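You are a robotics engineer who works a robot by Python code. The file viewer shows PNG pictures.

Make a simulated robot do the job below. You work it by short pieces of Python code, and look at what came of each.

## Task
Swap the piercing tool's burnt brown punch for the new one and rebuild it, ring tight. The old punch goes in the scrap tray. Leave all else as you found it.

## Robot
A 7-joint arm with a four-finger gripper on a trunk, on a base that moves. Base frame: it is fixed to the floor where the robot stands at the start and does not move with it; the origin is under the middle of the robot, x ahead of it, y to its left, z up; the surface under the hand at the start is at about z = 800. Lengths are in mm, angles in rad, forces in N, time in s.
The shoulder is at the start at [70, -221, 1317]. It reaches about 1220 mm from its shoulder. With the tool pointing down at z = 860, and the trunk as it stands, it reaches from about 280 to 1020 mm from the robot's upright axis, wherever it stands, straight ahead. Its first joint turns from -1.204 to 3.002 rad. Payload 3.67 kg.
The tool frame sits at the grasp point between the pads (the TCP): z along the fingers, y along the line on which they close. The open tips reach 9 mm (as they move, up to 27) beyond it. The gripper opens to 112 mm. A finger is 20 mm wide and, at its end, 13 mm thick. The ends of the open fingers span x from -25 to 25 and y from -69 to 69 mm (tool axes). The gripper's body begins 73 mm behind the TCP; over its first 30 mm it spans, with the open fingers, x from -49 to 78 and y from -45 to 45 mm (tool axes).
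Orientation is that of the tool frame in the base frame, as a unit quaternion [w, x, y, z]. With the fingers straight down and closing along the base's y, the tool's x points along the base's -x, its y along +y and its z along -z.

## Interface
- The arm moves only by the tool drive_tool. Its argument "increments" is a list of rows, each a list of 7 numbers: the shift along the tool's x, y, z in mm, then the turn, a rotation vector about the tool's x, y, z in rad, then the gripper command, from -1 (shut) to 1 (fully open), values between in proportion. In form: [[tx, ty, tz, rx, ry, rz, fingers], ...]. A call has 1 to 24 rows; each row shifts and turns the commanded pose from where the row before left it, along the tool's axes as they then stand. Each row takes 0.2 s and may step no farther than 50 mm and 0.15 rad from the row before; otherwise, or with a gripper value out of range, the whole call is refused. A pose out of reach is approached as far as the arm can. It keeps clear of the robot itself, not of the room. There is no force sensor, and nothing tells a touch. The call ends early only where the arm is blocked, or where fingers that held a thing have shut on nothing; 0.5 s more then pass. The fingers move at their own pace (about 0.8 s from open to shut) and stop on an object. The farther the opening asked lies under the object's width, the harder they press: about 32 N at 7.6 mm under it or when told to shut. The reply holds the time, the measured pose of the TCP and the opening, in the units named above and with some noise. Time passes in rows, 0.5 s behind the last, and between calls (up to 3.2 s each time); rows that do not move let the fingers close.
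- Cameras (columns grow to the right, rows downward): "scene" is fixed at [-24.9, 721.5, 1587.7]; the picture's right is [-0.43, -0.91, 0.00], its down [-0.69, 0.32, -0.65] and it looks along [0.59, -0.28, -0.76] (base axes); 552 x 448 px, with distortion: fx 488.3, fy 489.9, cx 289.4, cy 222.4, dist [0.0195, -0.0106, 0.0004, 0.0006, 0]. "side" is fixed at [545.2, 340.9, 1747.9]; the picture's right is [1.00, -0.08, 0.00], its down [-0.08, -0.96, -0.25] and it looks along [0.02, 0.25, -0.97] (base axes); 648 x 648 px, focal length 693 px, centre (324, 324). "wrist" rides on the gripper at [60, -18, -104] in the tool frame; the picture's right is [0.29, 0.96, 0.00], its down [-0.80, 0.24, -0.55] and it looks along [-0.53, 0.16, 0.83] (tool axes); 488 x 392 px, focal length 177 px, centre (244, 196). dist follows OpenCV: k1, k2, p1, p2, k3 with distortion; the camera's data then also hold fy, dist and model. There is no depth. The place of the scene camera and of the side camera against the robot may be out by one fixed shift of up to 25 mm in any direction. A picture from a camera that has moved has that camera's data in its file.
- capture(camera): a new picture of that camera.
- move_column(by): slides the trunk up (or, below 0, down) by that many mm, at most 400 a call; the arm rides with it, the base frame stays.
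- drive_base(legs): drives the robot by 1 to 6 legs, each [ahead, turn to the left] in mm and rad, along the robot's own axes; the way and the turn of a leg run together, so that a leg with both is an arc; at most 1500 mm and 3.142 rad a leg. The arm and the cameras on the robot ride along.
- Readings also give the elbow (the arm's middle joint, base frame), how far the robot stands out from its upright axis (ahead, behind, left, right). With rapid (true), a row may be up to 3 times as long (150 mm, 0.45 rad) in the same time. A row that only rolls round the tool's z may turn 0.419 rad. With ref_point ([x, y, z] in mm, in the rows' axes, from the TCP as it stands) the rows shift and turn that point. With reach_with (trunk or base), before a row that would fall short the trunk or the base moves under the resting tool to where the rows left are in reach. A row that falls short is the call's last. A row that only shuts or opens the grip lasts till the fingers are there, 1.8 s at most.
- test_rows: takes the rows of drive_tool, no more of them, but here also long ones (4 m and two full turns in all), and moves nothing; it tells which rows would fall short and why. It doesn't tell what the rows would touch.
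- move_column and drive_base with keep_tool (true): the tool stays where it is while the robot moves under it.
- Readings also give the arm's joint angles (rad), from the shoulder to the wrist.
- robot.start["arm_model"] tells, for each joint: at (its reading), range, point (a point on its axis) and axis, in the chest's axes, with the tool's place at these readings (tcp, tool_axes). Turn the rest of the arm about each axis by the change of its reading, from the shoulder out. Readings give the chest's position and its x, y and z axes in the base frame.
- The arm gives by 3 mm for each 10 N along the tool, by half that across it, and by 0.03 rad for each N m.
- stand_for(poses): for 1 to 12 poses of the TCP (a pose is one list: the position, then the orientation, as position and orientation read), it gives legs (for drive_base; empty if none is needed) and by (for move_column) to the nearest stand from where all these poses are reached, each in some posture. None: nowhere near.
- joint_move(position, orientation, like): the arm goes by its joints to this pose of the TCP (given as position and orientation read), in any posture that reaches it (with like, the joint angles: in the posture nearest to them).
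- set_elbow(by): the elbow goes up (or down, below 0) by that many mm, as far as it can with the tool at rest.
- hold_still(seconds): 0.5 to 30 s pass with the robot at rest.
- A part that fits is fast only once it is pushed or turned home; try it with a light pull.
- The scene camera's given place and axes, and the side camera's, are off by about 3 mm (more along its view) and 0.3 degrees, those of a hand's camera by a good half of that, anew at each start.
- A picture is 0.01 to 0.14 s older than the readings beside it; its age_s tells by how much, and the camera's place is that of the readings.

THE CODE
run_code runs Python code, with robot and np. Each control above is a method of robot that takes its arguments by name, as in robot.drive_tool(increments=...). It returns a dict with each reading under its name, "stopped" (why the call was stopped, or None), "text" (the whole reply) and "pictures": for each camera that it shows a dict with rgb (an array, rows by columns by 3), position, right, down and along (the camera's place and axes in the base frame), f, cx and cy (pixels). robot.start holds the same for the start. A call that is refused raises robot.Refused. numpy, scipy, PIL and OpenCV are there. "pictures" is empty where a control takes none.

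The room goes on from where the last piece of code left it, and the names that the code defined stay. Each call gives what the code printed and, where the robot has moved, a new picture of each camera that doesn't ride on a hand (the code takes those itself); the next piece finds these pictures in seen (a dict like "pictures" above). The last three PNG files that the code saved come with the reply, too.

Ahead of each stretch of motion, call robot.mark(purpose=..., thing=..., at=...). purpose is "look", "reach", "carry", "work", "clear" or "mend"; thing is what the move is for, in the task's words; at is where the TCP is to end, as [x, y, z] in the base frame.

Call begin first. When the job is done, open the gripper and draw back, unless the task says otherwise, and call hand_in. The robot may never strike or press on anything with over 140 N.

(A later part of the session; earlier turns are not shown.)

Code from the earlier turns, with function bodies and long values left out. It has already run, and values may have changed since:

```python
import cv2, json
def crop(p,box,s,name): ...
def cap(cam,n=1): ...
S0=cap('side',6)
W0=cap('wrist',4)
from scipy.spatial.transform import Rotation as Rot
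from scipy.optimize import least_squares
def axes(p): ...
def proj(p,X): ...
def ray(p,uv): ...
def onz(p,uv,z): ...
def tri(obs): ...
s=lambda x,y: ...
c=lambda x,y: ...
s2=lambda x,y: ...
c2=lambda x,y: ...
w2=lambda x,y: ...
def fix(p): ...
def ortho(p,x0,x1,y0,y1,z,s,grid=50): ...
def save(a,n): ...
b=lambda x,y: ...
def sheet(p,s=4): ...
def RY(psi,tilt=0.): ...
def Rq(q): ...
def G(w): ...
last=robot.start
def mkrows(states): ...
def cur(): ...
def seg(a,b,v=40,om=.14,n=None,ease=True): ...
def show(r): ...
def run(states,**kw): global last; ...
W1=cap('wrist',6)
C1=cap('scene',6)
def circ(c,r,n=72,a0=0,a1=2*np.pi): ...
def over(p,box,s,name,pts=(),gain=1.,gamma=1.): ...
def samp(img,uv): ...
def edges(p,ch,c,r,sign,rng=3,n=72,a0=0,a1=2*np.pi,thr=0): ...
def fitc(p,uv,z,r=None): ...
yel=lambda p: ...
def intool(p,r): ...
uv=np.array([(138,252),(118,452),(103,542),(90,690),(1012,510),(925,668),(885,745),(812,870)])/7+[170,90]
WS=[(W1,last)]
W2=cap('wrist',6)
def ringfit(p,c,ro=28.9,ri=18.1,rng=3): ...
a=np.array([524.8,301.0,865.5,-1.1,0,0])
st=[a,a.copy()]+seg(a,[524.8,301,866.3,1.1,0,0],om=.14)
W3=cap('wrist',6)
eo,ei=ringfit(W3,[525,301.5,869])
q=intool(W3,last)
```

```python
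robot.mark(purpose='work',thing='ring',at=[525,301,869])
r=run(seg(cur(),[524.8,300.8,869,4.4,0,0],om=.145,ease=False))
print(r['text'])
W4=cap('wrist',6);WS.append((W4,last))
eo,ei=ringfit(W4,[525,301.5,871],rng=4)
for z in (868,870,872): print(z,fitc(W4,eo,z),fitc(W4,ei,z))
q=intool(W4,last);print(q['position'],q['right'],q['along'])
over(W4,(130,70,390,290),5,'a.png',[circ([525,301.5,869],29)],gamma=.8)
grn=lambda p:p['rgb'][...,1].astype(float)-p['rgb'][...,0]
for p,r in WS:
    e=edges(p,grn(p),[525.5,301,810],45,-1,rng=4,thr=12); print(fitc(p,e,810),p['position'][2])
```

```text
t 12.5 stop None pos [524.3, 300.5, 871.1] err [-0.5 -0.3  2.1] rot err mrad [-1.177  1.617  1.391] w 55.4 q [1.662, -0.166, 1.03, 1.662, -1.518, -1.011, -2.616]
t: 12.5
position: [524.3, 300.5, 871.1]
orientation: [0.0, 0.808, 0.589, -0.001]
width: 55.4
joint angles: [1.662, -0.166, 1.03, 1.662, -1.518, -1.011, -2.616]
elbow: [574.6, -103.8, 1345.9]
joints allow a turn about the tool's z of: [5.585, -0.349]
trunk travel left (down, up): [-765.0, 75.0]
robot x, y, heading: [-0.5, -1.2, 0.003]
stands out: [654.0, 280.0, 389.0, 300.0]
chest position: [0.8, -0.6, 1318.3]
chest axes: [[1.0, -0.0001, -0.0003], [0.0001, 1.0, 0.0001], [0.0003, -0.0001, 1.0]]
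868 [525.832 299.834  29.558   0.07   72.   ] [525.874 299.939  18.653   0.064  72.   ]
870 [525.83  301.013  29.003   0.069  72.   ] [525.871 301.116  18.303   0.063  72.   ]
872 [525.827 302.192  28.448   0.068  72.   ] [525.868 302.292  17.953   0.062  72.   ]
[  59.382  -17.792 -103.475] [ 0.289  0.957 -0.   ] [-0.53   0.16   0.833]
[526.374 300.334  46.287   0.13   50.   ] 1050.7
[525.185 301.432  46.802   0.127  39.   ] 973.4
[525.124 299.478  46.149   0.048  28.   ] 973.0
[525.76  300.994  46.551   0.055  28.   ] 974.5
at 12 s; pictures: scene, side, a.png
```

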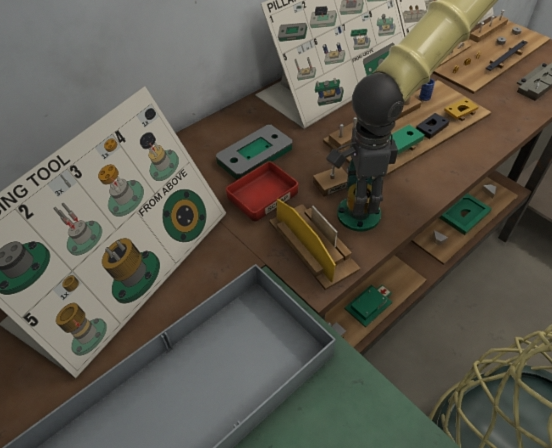

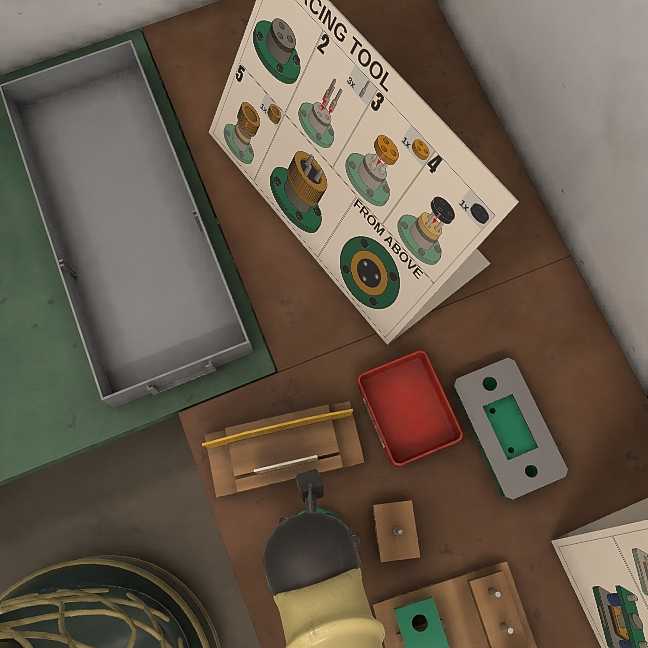

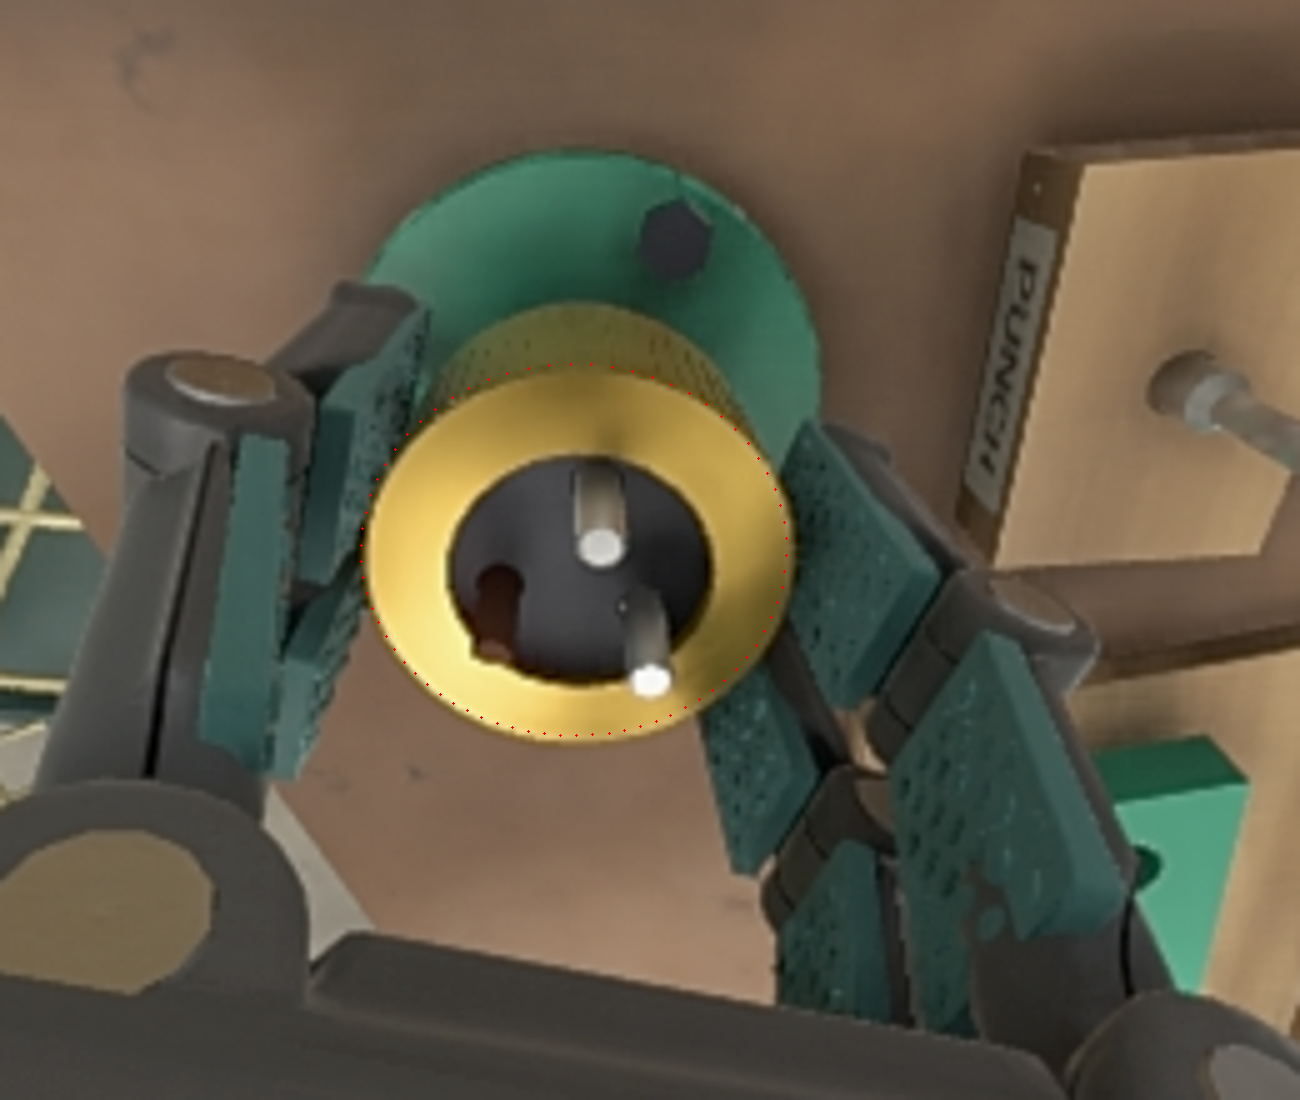

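```python
robot.mark(purpose='work',thing='ring',at=[525,301,873])
r=run(seg(cur(),[524.8,300.8,873,4.4,0,0],n=2))
W5=cap('wrist',6);WS.append((W5,last))
def rep(p,z0=871):
    eo,ei=ringfit(p,[525.5,301,z0],rng=4)
    f=lambda z:fitc(p,eo,z); a,b=f(z0),f(z0+2); z=z0+2*(a[2]-29)/(a[2]-b[2])
    e=edges(p,grn(p),[525.5,301,810],45,-1,rng=4,thr=12)
    print('cam z',p['position'][2],'ring z',round(z,2),f(z),'flange',fitc(p,e,810))
for p in (W2,W3,W4,W5): rep(p)
over(W5,(130,70,390,290),5,'a.png',gamma=.8)
```

```text
t 13.1 stop None pos [524.3, 300.5, 871.1] err [-0.5 -0.3 -1.9] rot err mrad [-2.795  0.44   4.186] w 55.4 q [1.658, -0.161, 1.035, 1.663, -1.525, -1.018, -2.615]
cam z 973.4 ring z 868.58 [525.071 301.871  29.      0.067  72.   ] flange [525.185 301.432  46.802   0.127  39.   ]
cam z 973.0 ring z 868.59 [524.992 300.076  29.      0.081  72.   ] flange [525.124 299.478  46.149   0.048  28.   ]
cam z 974.5 ring z 870.03 [525.831 301.029  29.      0.062  72.   ] flange [525.76  300.994  46.551   0.055  28.   ]
cam z 974.5 ring z 870.07 [525.824 301.08   29.      0.064  72.   ] flange [525.767 301.029  46.572   0.053  28.   ]
at 13 s; pictures: scene, side, a.png
```

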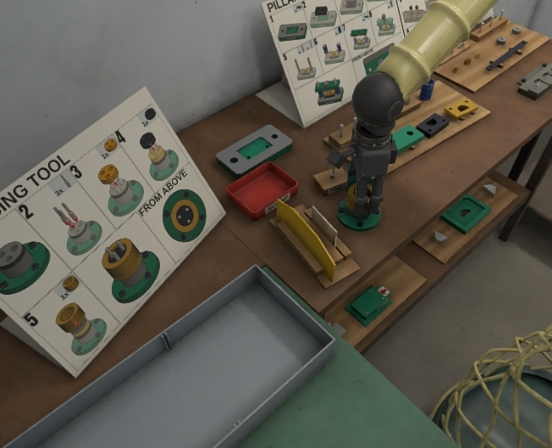

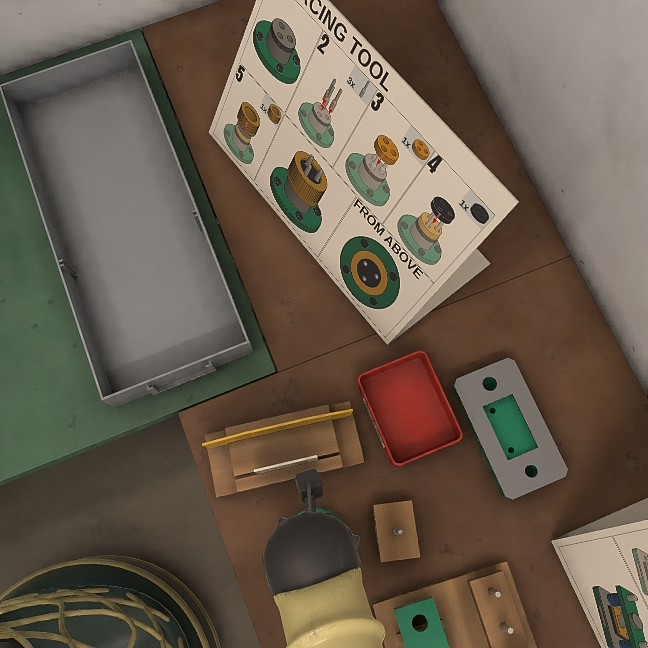

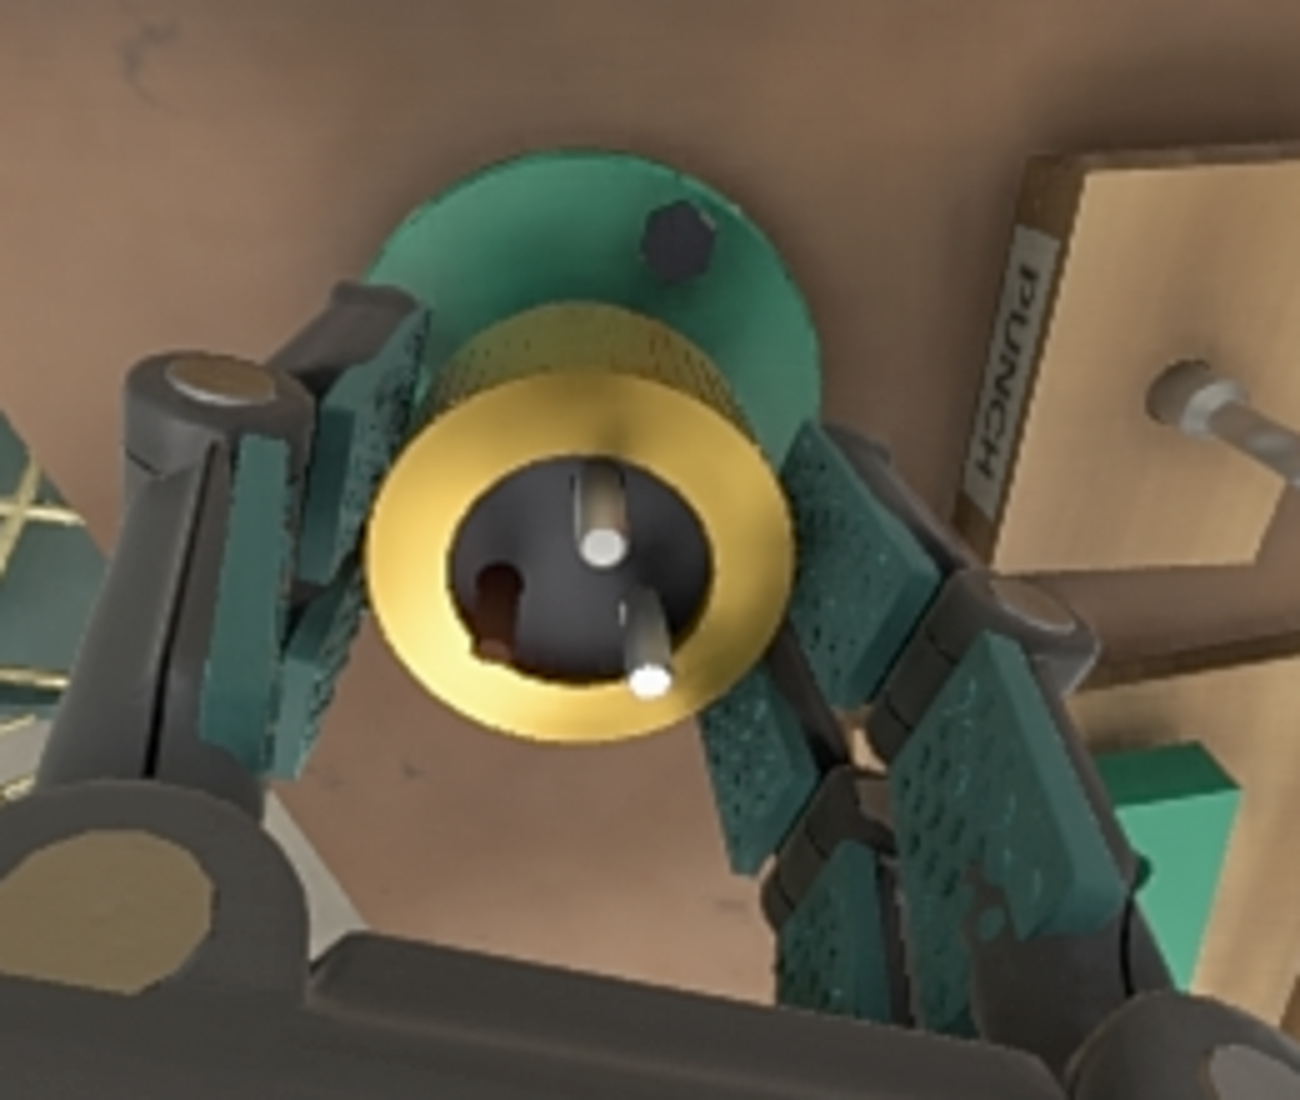

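```python
def S_(x,y,z,psi,w,tilt=0.): return np.array([x,y,z,psi,tilt,w],float)
AX=np.array([525.0,300.8])
robot.mark(purpose='work',thing='ring',at=[525,301,868])
a=S_(*AX,868,4.4,70)
st=[S_(*AX,869,4.4,0),a,a.copy()]+seg(a,S_(*AX,868,-1.05,70),om=.41)
r=run(st)
W6=cap('wrist',6);WS.append((W6,last));rep(W6)
robot.mark(purpose='work',thing='ring',at=[525,301,873])
a=S_(*AX,870.5,-0.92,0);b=S_(*AX,870.5,2.0,0);c_=S_(*AX,873.5,2.14,0)
st=[S_(*AX,868,-1.05,0),a]+seg(a,b,om=.3,ease=False)+[c_]+seg(c_,S_(*AX,873.5,4.45,0),om=.3,ease=False)
r=run(st)
W7=cap('wrist',6);WS.append((W7,last));rep(W7,873)
over(W6,(130,70,390,290),4,'a.png',gamma=.8);over(W7,(130,70,390,290),4,'b.png',gamma=.8)
```

```text
t 17.1 stop None pos [525.1, 300.7, 869.9] err [ 0.1 -0.1  1.9] rot err mrad [ 1.003  1.731 -4.421] w 69.9 q [1.848, -0.3, 0.846, 1.662, -1.283, -0.768, 2.789]
cam z 971.4 ring z 868.95 [525.638 301.218  29.      0.084  72.   ] flange [525.327 301.011  46.421   0.09   35.   ]
t 22.2 stop None pos [525.5, 301.0, 869.4] err [ 0.5  0.2 -4.1] rot err mrad [-1.587 -1.217 -1.406] w 54.6 q [1.66, -0.161, 1.038, 1.665, -1.525, -1.021, -2.66]
cam z 973.5 ring z 870.78 [527.398 300.514  29.      0.063  72.   ] flange [527.264 300.924  46.268   0.069  28.   ]
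at 22 s; pictures: scene, side, a.png, b.png
```

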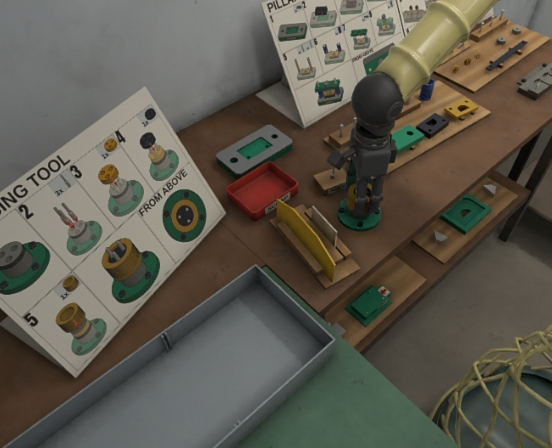

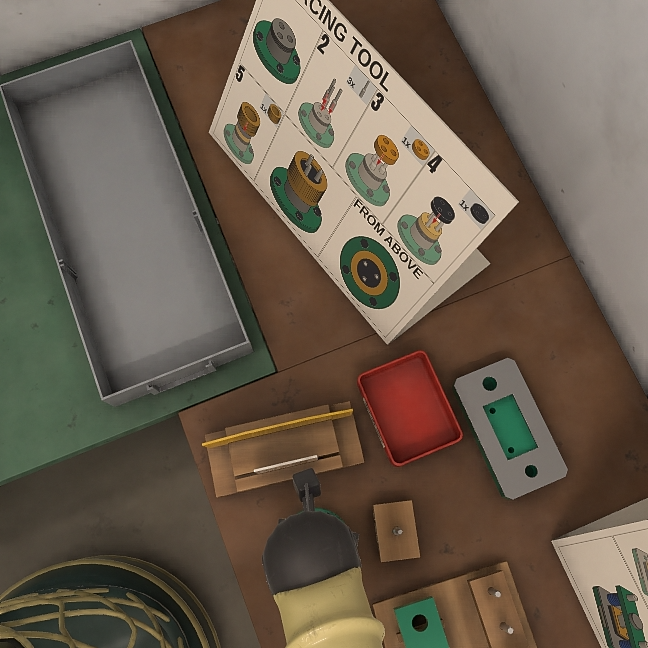

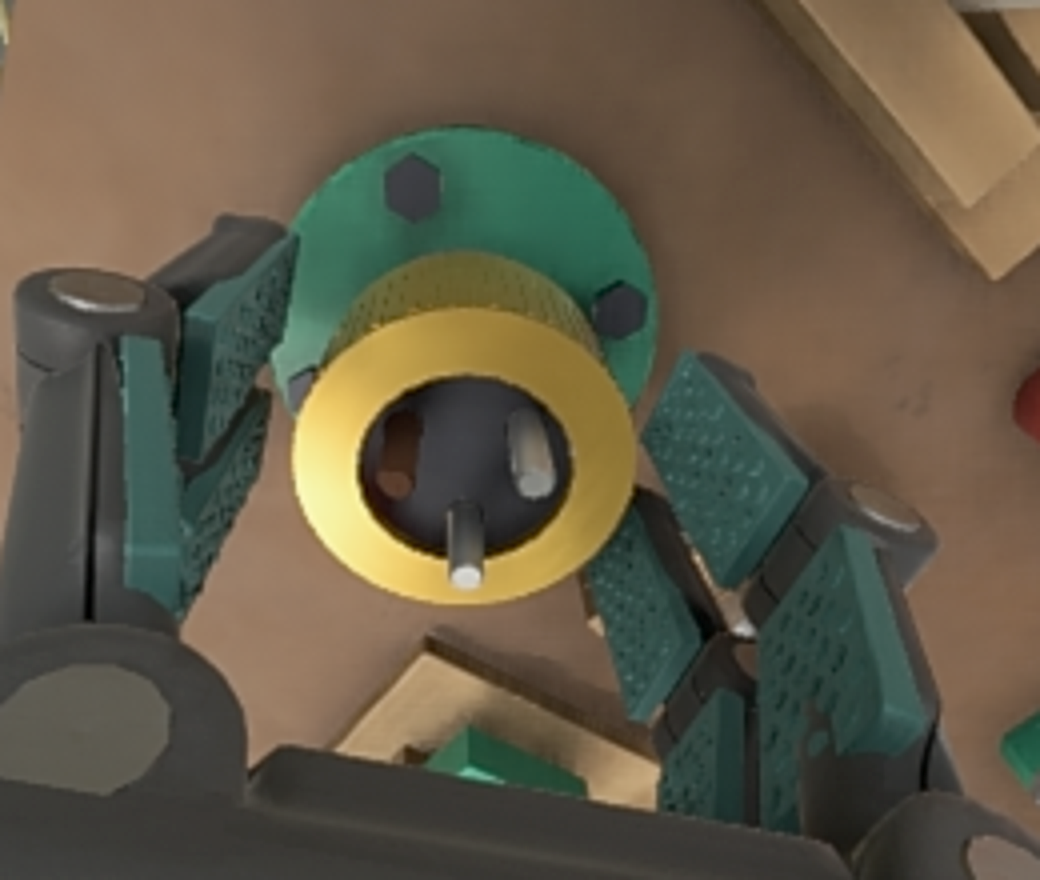

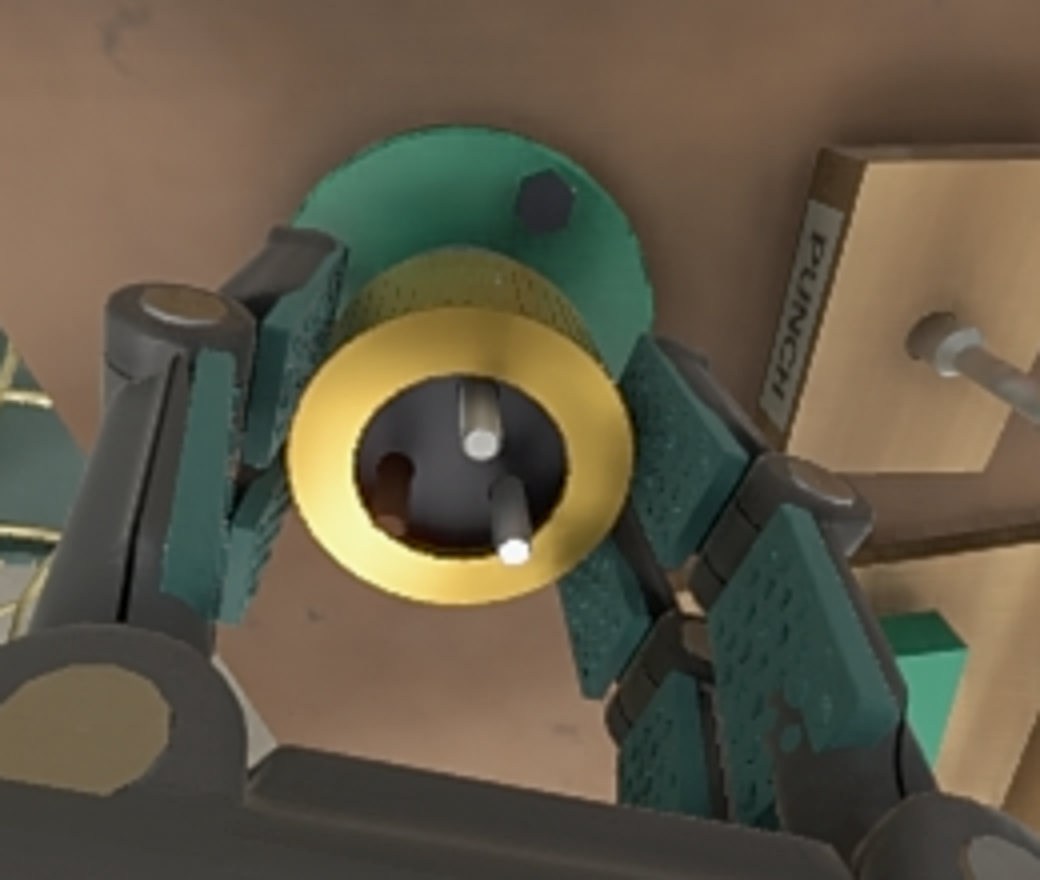

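```python
robot.mark(purpose='work',thing='ring',at=[525,301,870])
a=S_(*AX,870,4.45,70)
st=[S_(*AX,870,4.45,0),a]+seg(a,S_(*AX,870,-1.05,70),om=.41)
r=run(st)
W8=cap('wrist',6);WS.append((W8,last));rep(W8)
robot.mark(purpose='work',thing='ring',at=[525,301,875])
a=S_(*AX,874.5,-0.92,0)
st=[S_(*AX,870,-1.05,0),a]+seg(a,S_(*AX,874.5,1.6,0),om=.3,ease=False)
r=run(st)
W9=cap('wrist',6);WS.append((W9,last));rep(W9,873)
over(W8,(130,70,390,290),4,'a.png',gamma=.8);over(W9,(130,70,390,290),4,'b.png',gamma=.8)
```

```text
t 26.2 stop None pos [525.2, 300.8, 869.5] err [ 0.2  0.  -0.5] rot err mrad [-2.005 -3.462 -4.421] w 69.7 q [1.831, -0.284, 0.867, 1.663, -1.314, -0.798, 2.805]
cam z 974.0 ring z 871.63 [527.763 302.387  29.      0.066  72.   ] flange [527.342 302.135  46.458   0.12   34.   ]
t 29.0 stop None pos [525.3, 300.8, 870.5] err [ 0.3  0.  -4. ] rot err mrad [ 1.394  1.435 -3.745] w 55.0 q [1.703, -0.188, 0.995, 1.665, -1.477, -0.963, 0.187]
cam z 975.1 ring z 871.77 [525.604 300.966  29.      0.056  72.   ] flange [525.862 300.663  46.419   0.088  28.   ]
at 29 s; pictures: scene, side, a.png, b.png
```

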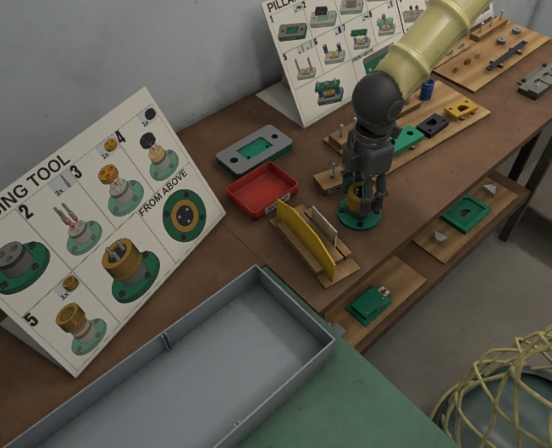

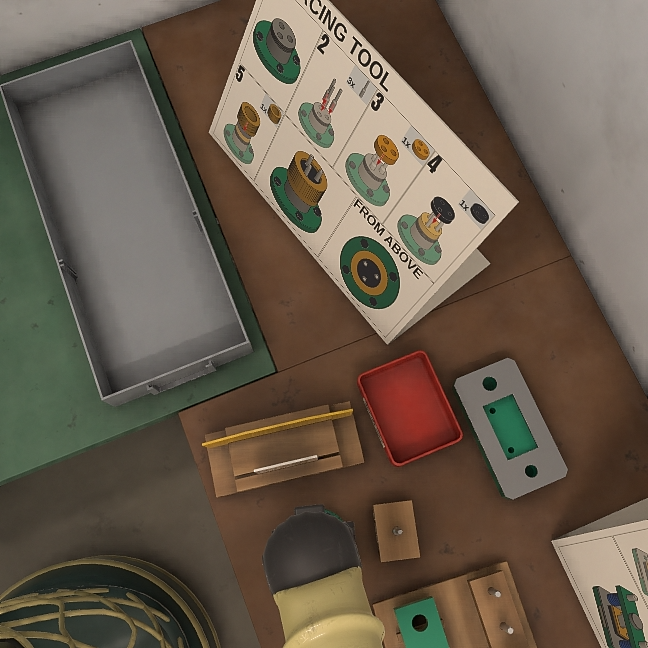

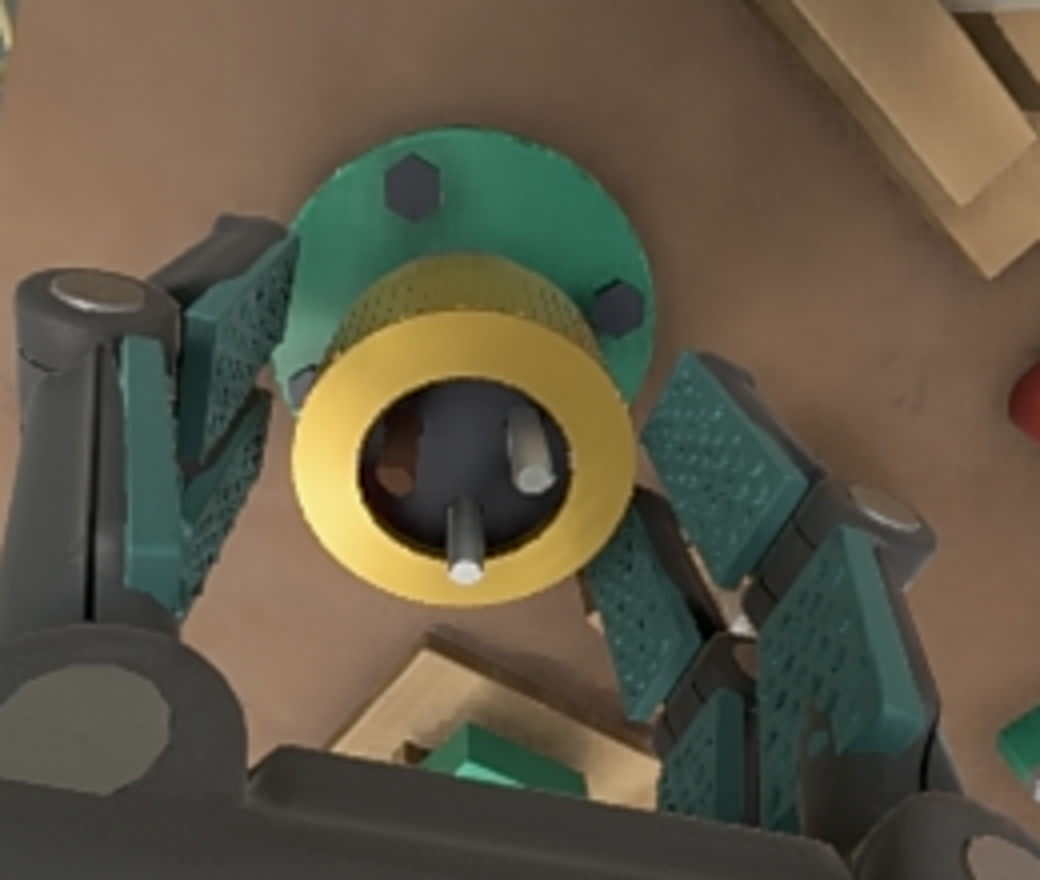

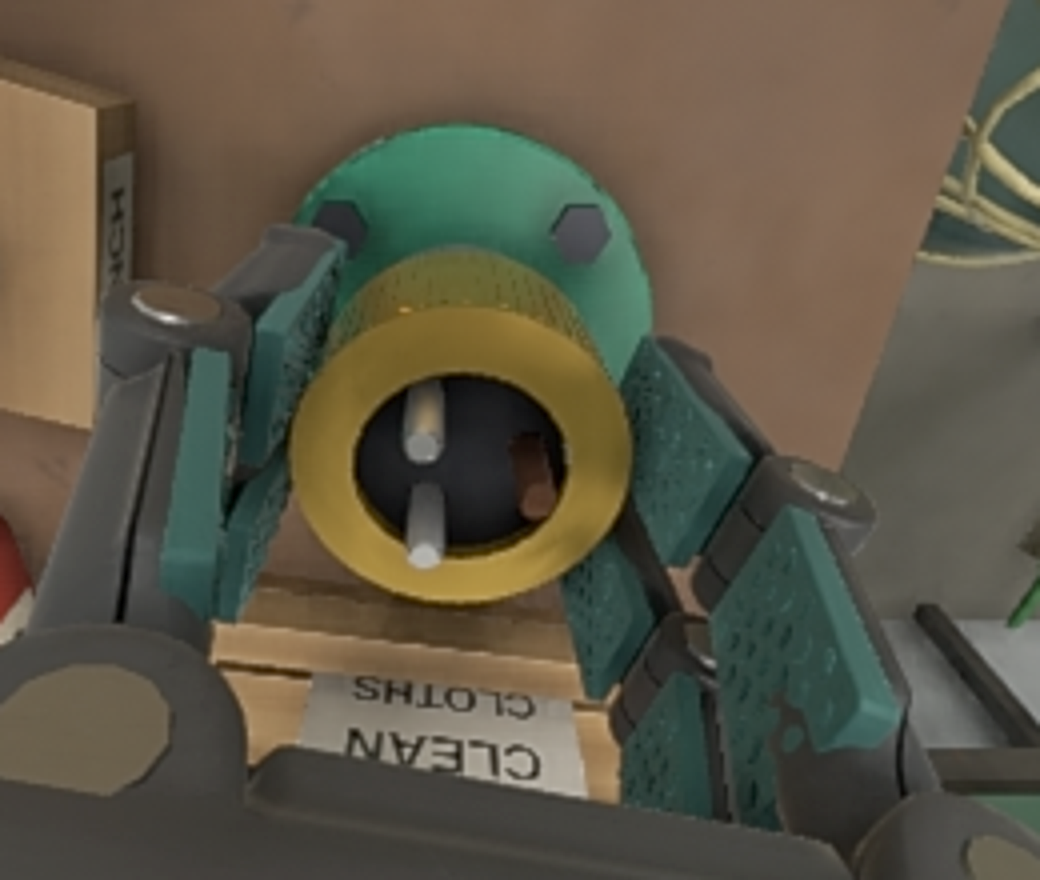

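```python
r=run(seg(cur(),S_(*AX,874.5,4.45,0),om=.3,ease=False))
W10=cap('wrist',6);WS.append((W10,last));rep(W10,873)
over(W10,(130,70,390,290),4,'b.png',gamma=.8)
```

```text
t 31.4 stop None pos [525.6, 300.7, 871.5] err [ 0.6 -0.1 -3. ] rot err mrad [ 5.239 -3.545  1.398] w 55.0 q [1.66, -0.159, 1.04, 1.669, -1.531, -1.018, -2.66]
cam z 977.1 ring z 873.62 [526.39  301.107  29.      0.066  72.   ] flange [526.22  301.168  46.466   0.084  29.   ]
at 31 s; pictures: scene, side, b.png
```

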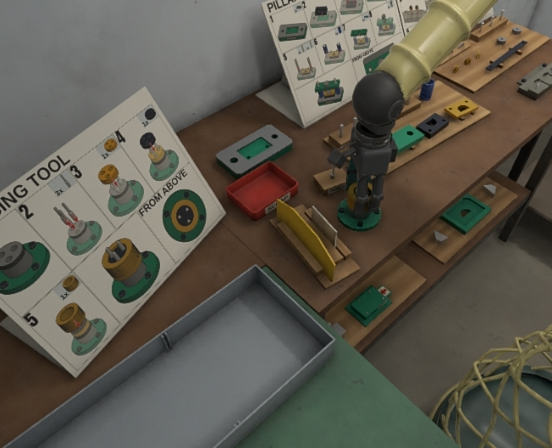

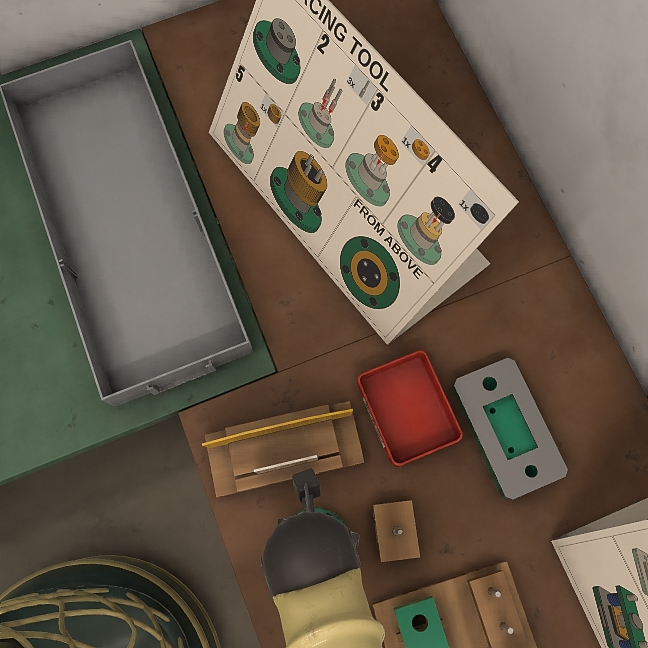

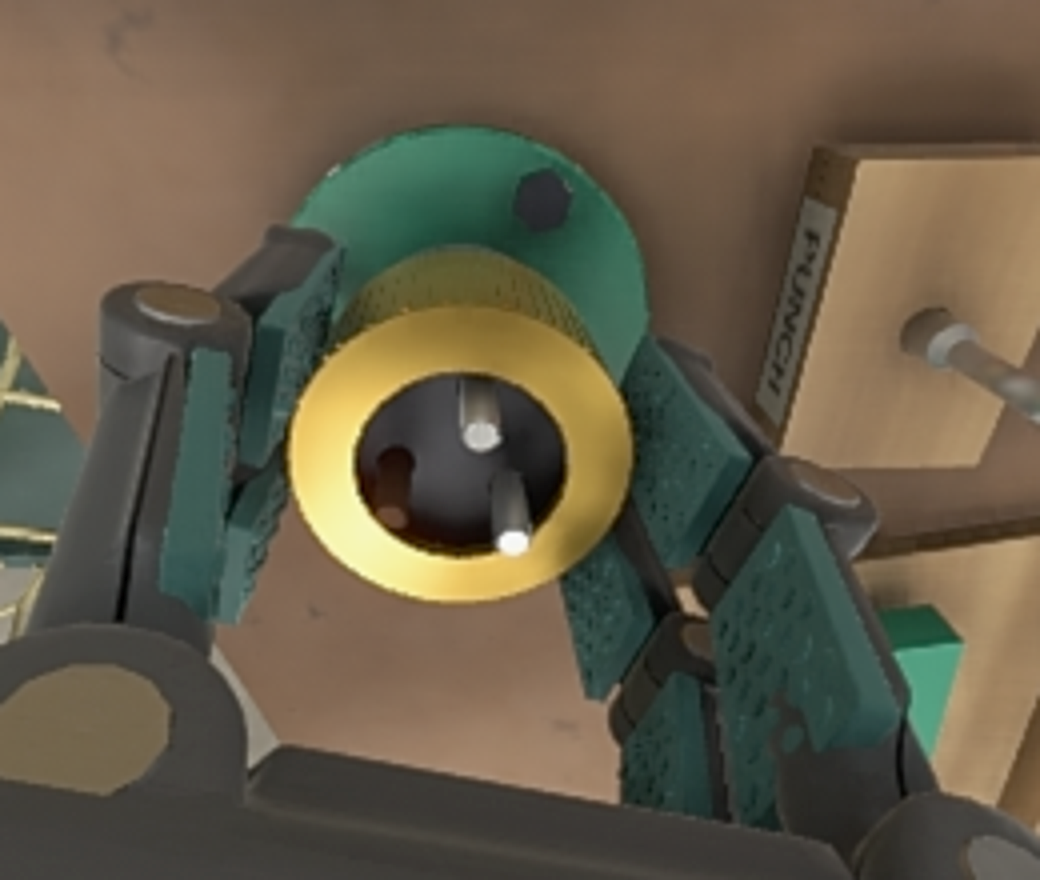

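```python
def perturb(p,d,c=None):
    c=p['position'] if c is None else np.array(c); R=Rot.from_rotvec(np.array(d[3:6])/1000).as_matrix(); q=dict(p)
    q['position']=c+R@(p['position']-c)+d[:3]
    A=axes(p)
    for k,a in zip(('right','down','along'),A): q[k]=R@a
    return q
MOUNT=np.array([60,-18.1,-104.3]); 
MA=np.mean([axes(intool(p,r)) for p,r in WS],0); u_,s_,v_=np.linalg.svd(MA); MA=u_@v_
print(np.mean([intool(p,r)['position'] for p,r in WS],0),np.std([intool(p,r)['position'] for p,r in WS],0),MA)
def toolpose(p):
    R=axes(p).T@MA; return p['position']-R@MOUNT,R
def rel(pa,pb):
    ga=cv2.cvtColor(pa['rgb'],cv2.COLOR_RGB2GRAY);gb=cv2.cvtColor(pb['rgb'],cv2.COLOR_RGB2GRAY)
    m=np.full(ga.shape,255,'u1'); m[215:]=0; m[118:,145:362]=0
    c=cv2.goodFeaturesToTrack(ga,150,.01,6,mask=m)[:,0]
    X=np.array([onz(pa,u+.5,815) for u in c]); ok=(X[:,0]>425-(X[:,1]-300)*.29)&(np.hypot(X[:,0]-525,X[:,1]-300)<260); c=c[ok];X=X[ok]
    g=(proj(pb,X)-.5).astype('f4')
    n,stt,err=cv2.calcOpticalFlowPyrLK(ga,gb,c.reshape(-1,1,2),g.reshape(-1,1,2),winSize=(11,11),maxLevel=1,flags=cv2.OPTFLOW_USE_INITIAL_FLOW)
    ok=stt[:,0]==1
    f=least_squares(lambda d:(proj(perturb(pb,d),X[ok])-.5-n[ok,0]).ravel(),np.zeros(6),loss='cauchy',f_scale=.15)
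    q=perturb(pb,f.x); ta,Ra=toolpose(pa);tb,Rb=toolpose(q)
    return tb-ta,Rot.from_matrix(Rb@Ra.T).as_rotvec()*1000,np.median(abs(f.fun)),ok.sum()
for n,(pa,pb) in {'2-6':(W2,W6),'6-8':(W6,W8),'4-5':(W4,W5),'5-7':(W5,W7),'7-10':(W7,W10)}.items(): print(n,rel(pa,pb))
save(np.vstack([np.hstack([W2['rgb'],W3['rgb']]),np.hstack([W9['rgb'],W10['rgb']])]),'a.png')
```

```text
[  59.937  -17.898 -104.199] [0.595 0.876 1.137] [[ 0.288  0.958  0.001]
 [-0.797  0.24  -0.554]
 [-0.53   0.159  0.833]]
2-6 (array([-2.956,  0.578, -0.477]), array([-0.626, -4.618, 47.16 ]), np.float64(0.1917502966223168), np.int64(53))
6-8 (array([-0.12 ,  0.133,  1.52 ]), array([ 2.751,  1.414, -1.419]), np.float64(0.09257249935745193), np.int64(60))
4-5 (array([0.038, 0.056, 0.308]), array([-2.019,  1.998, 14.865]), np.float64(0.18716551397385217), np.int64(59))
5-7 (array([0.648, 1.136, 0.038]), array([-1.592, -0.863, 40.391]), np.float64(0.2772764265509551), np.int64(55))
7-10 (array([0.233, 0.011, 2.621]), array([ 2.571, -0.42 , -1.426]), np.float64(0.2053607282599117), np.int64(47))
at 31 s; pictures: a.png
```

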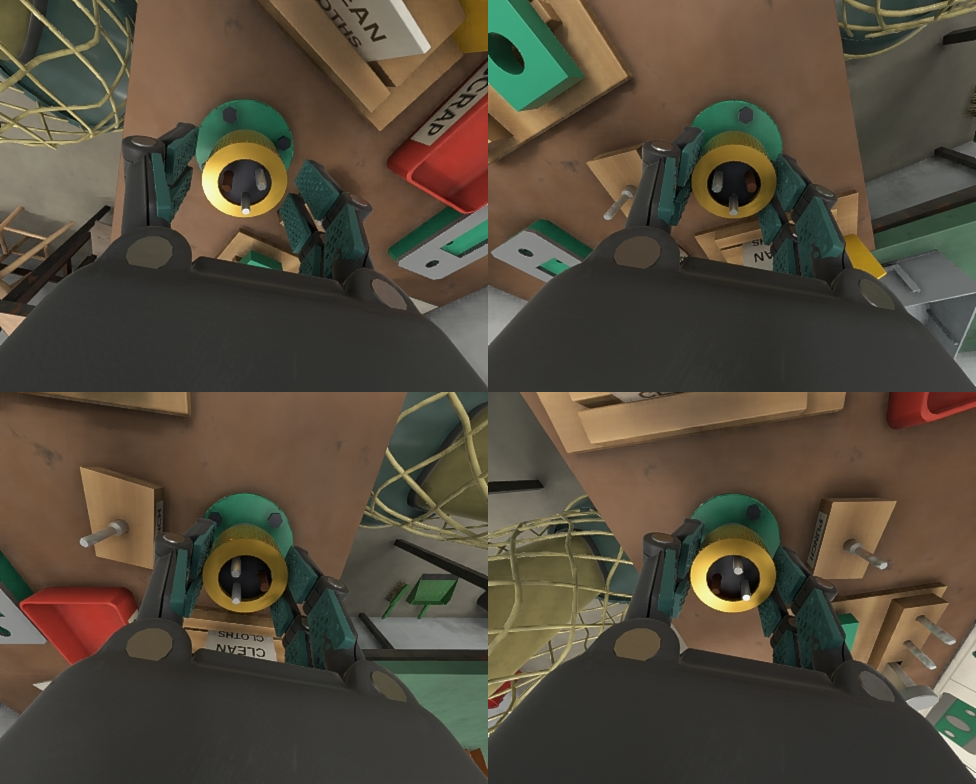

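```python
AX=np.array([525.2,300.8])
robot.mark(purpose='work',thing='ring',at=[525,301,872])
a=S_(*AX,872,4.45,70)
st=[S_(*AX,872,4.45,0),a]+seg(a,S_(*AX,872,-1.05,70),om=.41)
r=run(st)
W11=cap('wrist',6);WS.append((W11,last));rep(W11,873)
robot.mark(purpose='work',thing='ring',at=[525,301,877])
a=S_(*AX,877.5,-0.92,0)
st=[S_(*AX,872,-1.05,0),a]+seg(a,S_(*AX,877.5,1.85,0),om=.3,ease=False)
r=run(st)
W12=cap('wrist',6);WS.append((W12,last));rep(W12,875)
over(W12,(130,70,390,290),4,'b.png',gamma=.8)
```

```text
t 35.4 stop None pos [525.5, 300.9, 871.2] err [ 0.3  0.1 -0.8] rot err mrad [ 0.     0.    -1.687] w 69.8 q [1.813, -0.265, 0.89, 1.663, -1.335, -0.827, 2.803]
cam z 975.6 ring z 872.76 [526.322 301.431  29.      0.075  72.   ] flange [525.961 300.993  46.567   0.115  36.   ]
t 38.7 stop None pos [524.5, 301.7, 877.7] err [-0.7  0.9  0.2] rot err mrad [-1.598  1.204 -8.212] w 54.2 q [1.696, -0.176, 1.016, 1.669, -1.485, -0.988, -0.061]
cam z 981.3000000000001 ring z 878.5 [525.715 300.973  29.      0.11   72.   ] flange [526.328 300.415  46.181   0.065  29.   ]
at 39 s; pictures: scene, side, b.png
```

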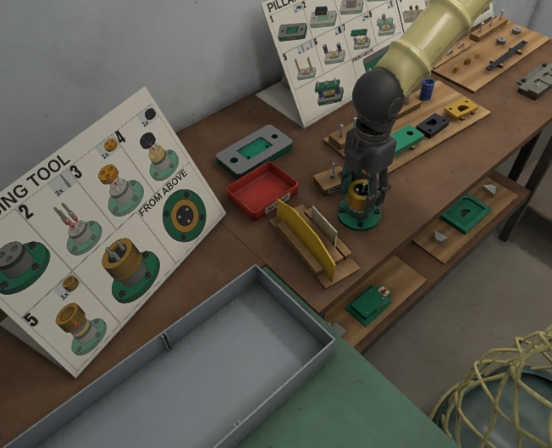

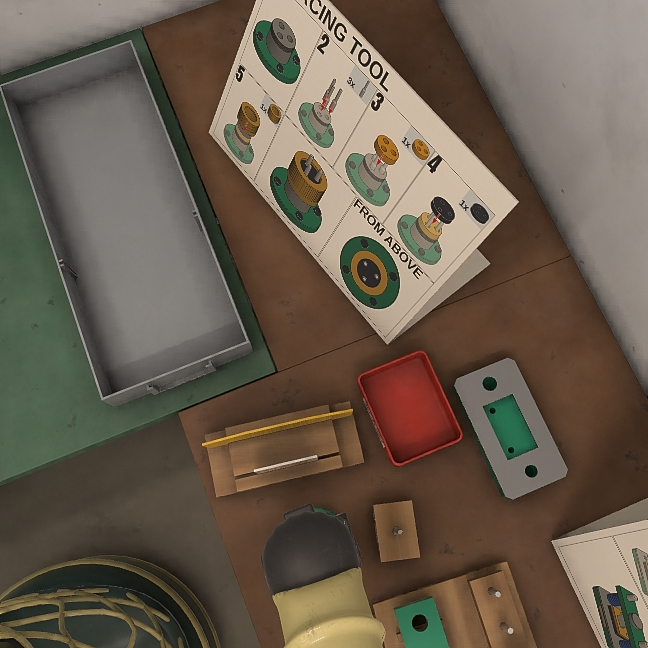

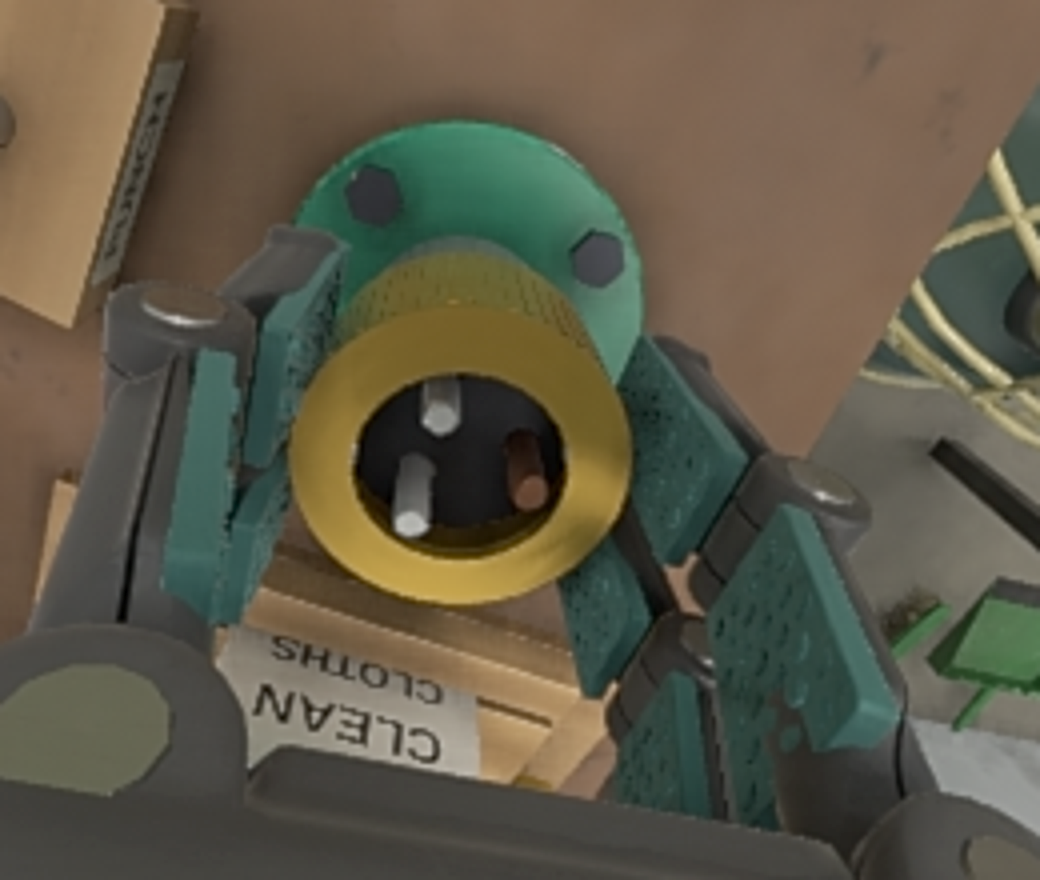

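```python
for p,c_ in((W2,[525.071,301.871,868.58]),(W11,[526.322,301.431,872.76]),(W12,[525.715,300.973,878.5])):
    ang=np.arctan2(*(p['position'][:2]-c_[:2])[::-1])
    e=edges(p,p['rgb'][...,0].astype(float)-p['rgb'][...,2],[c_[0],c_[1],c_[2]-32],29,-1,n=20,a0=ang-.7,a1=ang+.7)
    f=least_squares(lambda h:[np.hypot(*(onz(p,u,c_[2]-h[0])[:2]-c_[:2]))-29 for u in e],[32.],loss='cauchy',f_scale=.2); print('ring h',f.x)
ims=[ortho(p,540,700,240,400,800,3,50) for p in (W1,W9,W10,W3,fix(S0),fix(C1))]
save(np.vstack([np.hstack(ims[:3]),np.hstack(ims[3:])]),'a.png')
```

```text
ring h [31.656]
ring h [32.001]
ring h [31.245]
at 39 s; pictures: a.png
```

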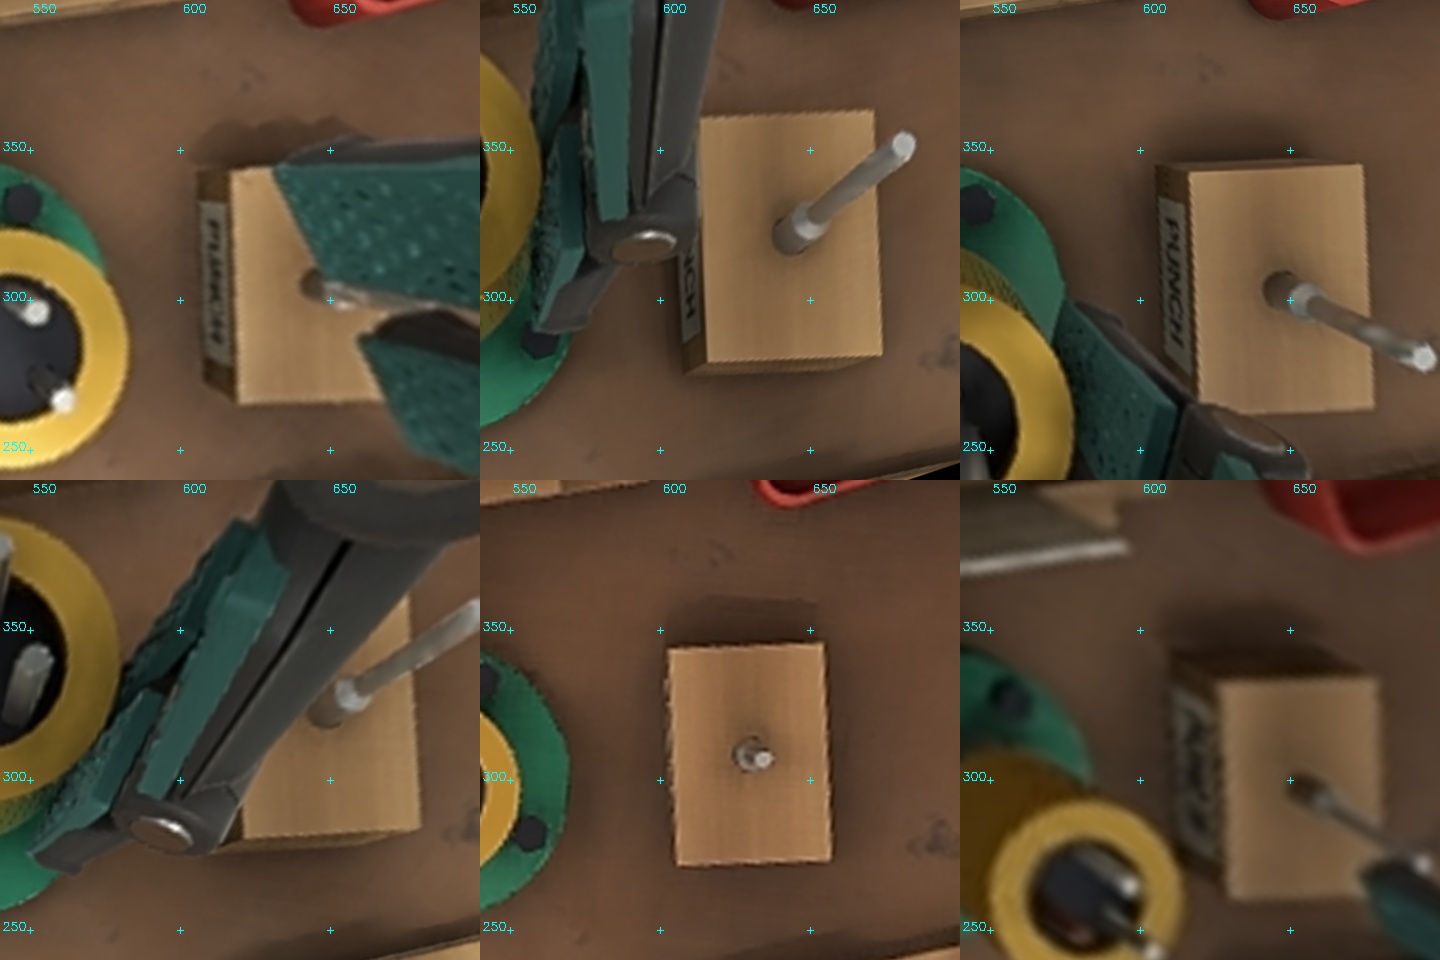

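```python
def path(pts,v=38,om=.14,blend=20,slow0=.5,slow1=.3):
    # polyline through states with rounded corners, resampled into rows
    pts=[np.array(p,float) for p in pts]; D=[pts[0]]
    for i in range(1,len(pts)-1):
        a,b,c=pts[i-1],pts[i],pts[i+1]
        la=np.linalg.norm((b-a)[:3]);lc=np.linalg.norm((c-b)[:3])
        p0=b+(a-b)*min(.5,blend/max(la,1e-6));p1=b+(c-b)*min(.5,blend/max(lc,1e-6))
        D+=[(1-t)**2*p0+2*t*(1-t)*b+t*t*p1 for t in np.linspace(0,1,9)]
    D=np.array(D+[pts[-1]]);d=np.diff(D,axis=0)
    c=np.r_[0,np.cumsum(np.maximum(np.linalg.norm(d[:,:3],axis=1)/v,np.hypot(d[:,3],d[:,4])/om)+1e-9)]
    w=np.r_[slow0,np.ones(max(0,int(np.ceil(c[-1]-slow0-slow1-.65)))),.65,slow1];u=np.cumsum(w)/w.sum()*c[-1]
    return [np.array([np.interp(x,c,D[:,k]) for k in range(6)]) for x in u]
RP=np.array([545.,105])
robot.mark(purpose='carry',thing='ring',at=[*RP,831])
st=path([cur(),S_(525.5,300.6,945,1.85,0),S_(*RP,925,2.5,0),S_(*RP,838,2.5,0)],v=30,blend=22,slow0=.4)
print(np.array(st)[:,:4])
r=run(st)
W13=cap('wrist',6);WS.append((W13,last));S2=cap('side',8);C2=cap('scene',8)
over(W13,(0,0,488,392),2.5,'a.png',gamma=.8)
over(fix(S2),(265,495,365,595),10,'b.png',gamma=.7)
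over(fix(C2),(310,110,460,240),8,'c.png',gamma=.7)
```

```text
[[525.253 300.765 889.32    1.85 ]
 [525.384 300.677 918.869   1.85 ]
 [526.749 288.013 942.417   1.892]
 [529.672 258.751 940.721   1.989]
 [532.588 229.498 937.73    2.086]
 [535.505 200.245 934.739   2.183]
 [538.421 170.992 931.748   2.281]
 [541.337 141.739 928.756   2.378]
 [544.17  113.328 922.617   2.472]
 [545.    105.    895.622   2.5  ]
 [545.    105.    866.072   2.5  ]
 [545.    105.    846.865   2.5  ]
 [545.    105.    838.      2.5  ]]
t 41.7 stop None pos [544.4, 103.6, 838.5] err [-0.6 -1.4  0.5] rot err mrad [-0.63  -1.897 -3.173] w 54.2 q [1.703, 0.141, 0.88, 1.929, -1.691, -0.897, -0.716]
at 42 s; pictures: scene, side, a.png, b.png, c.png
```

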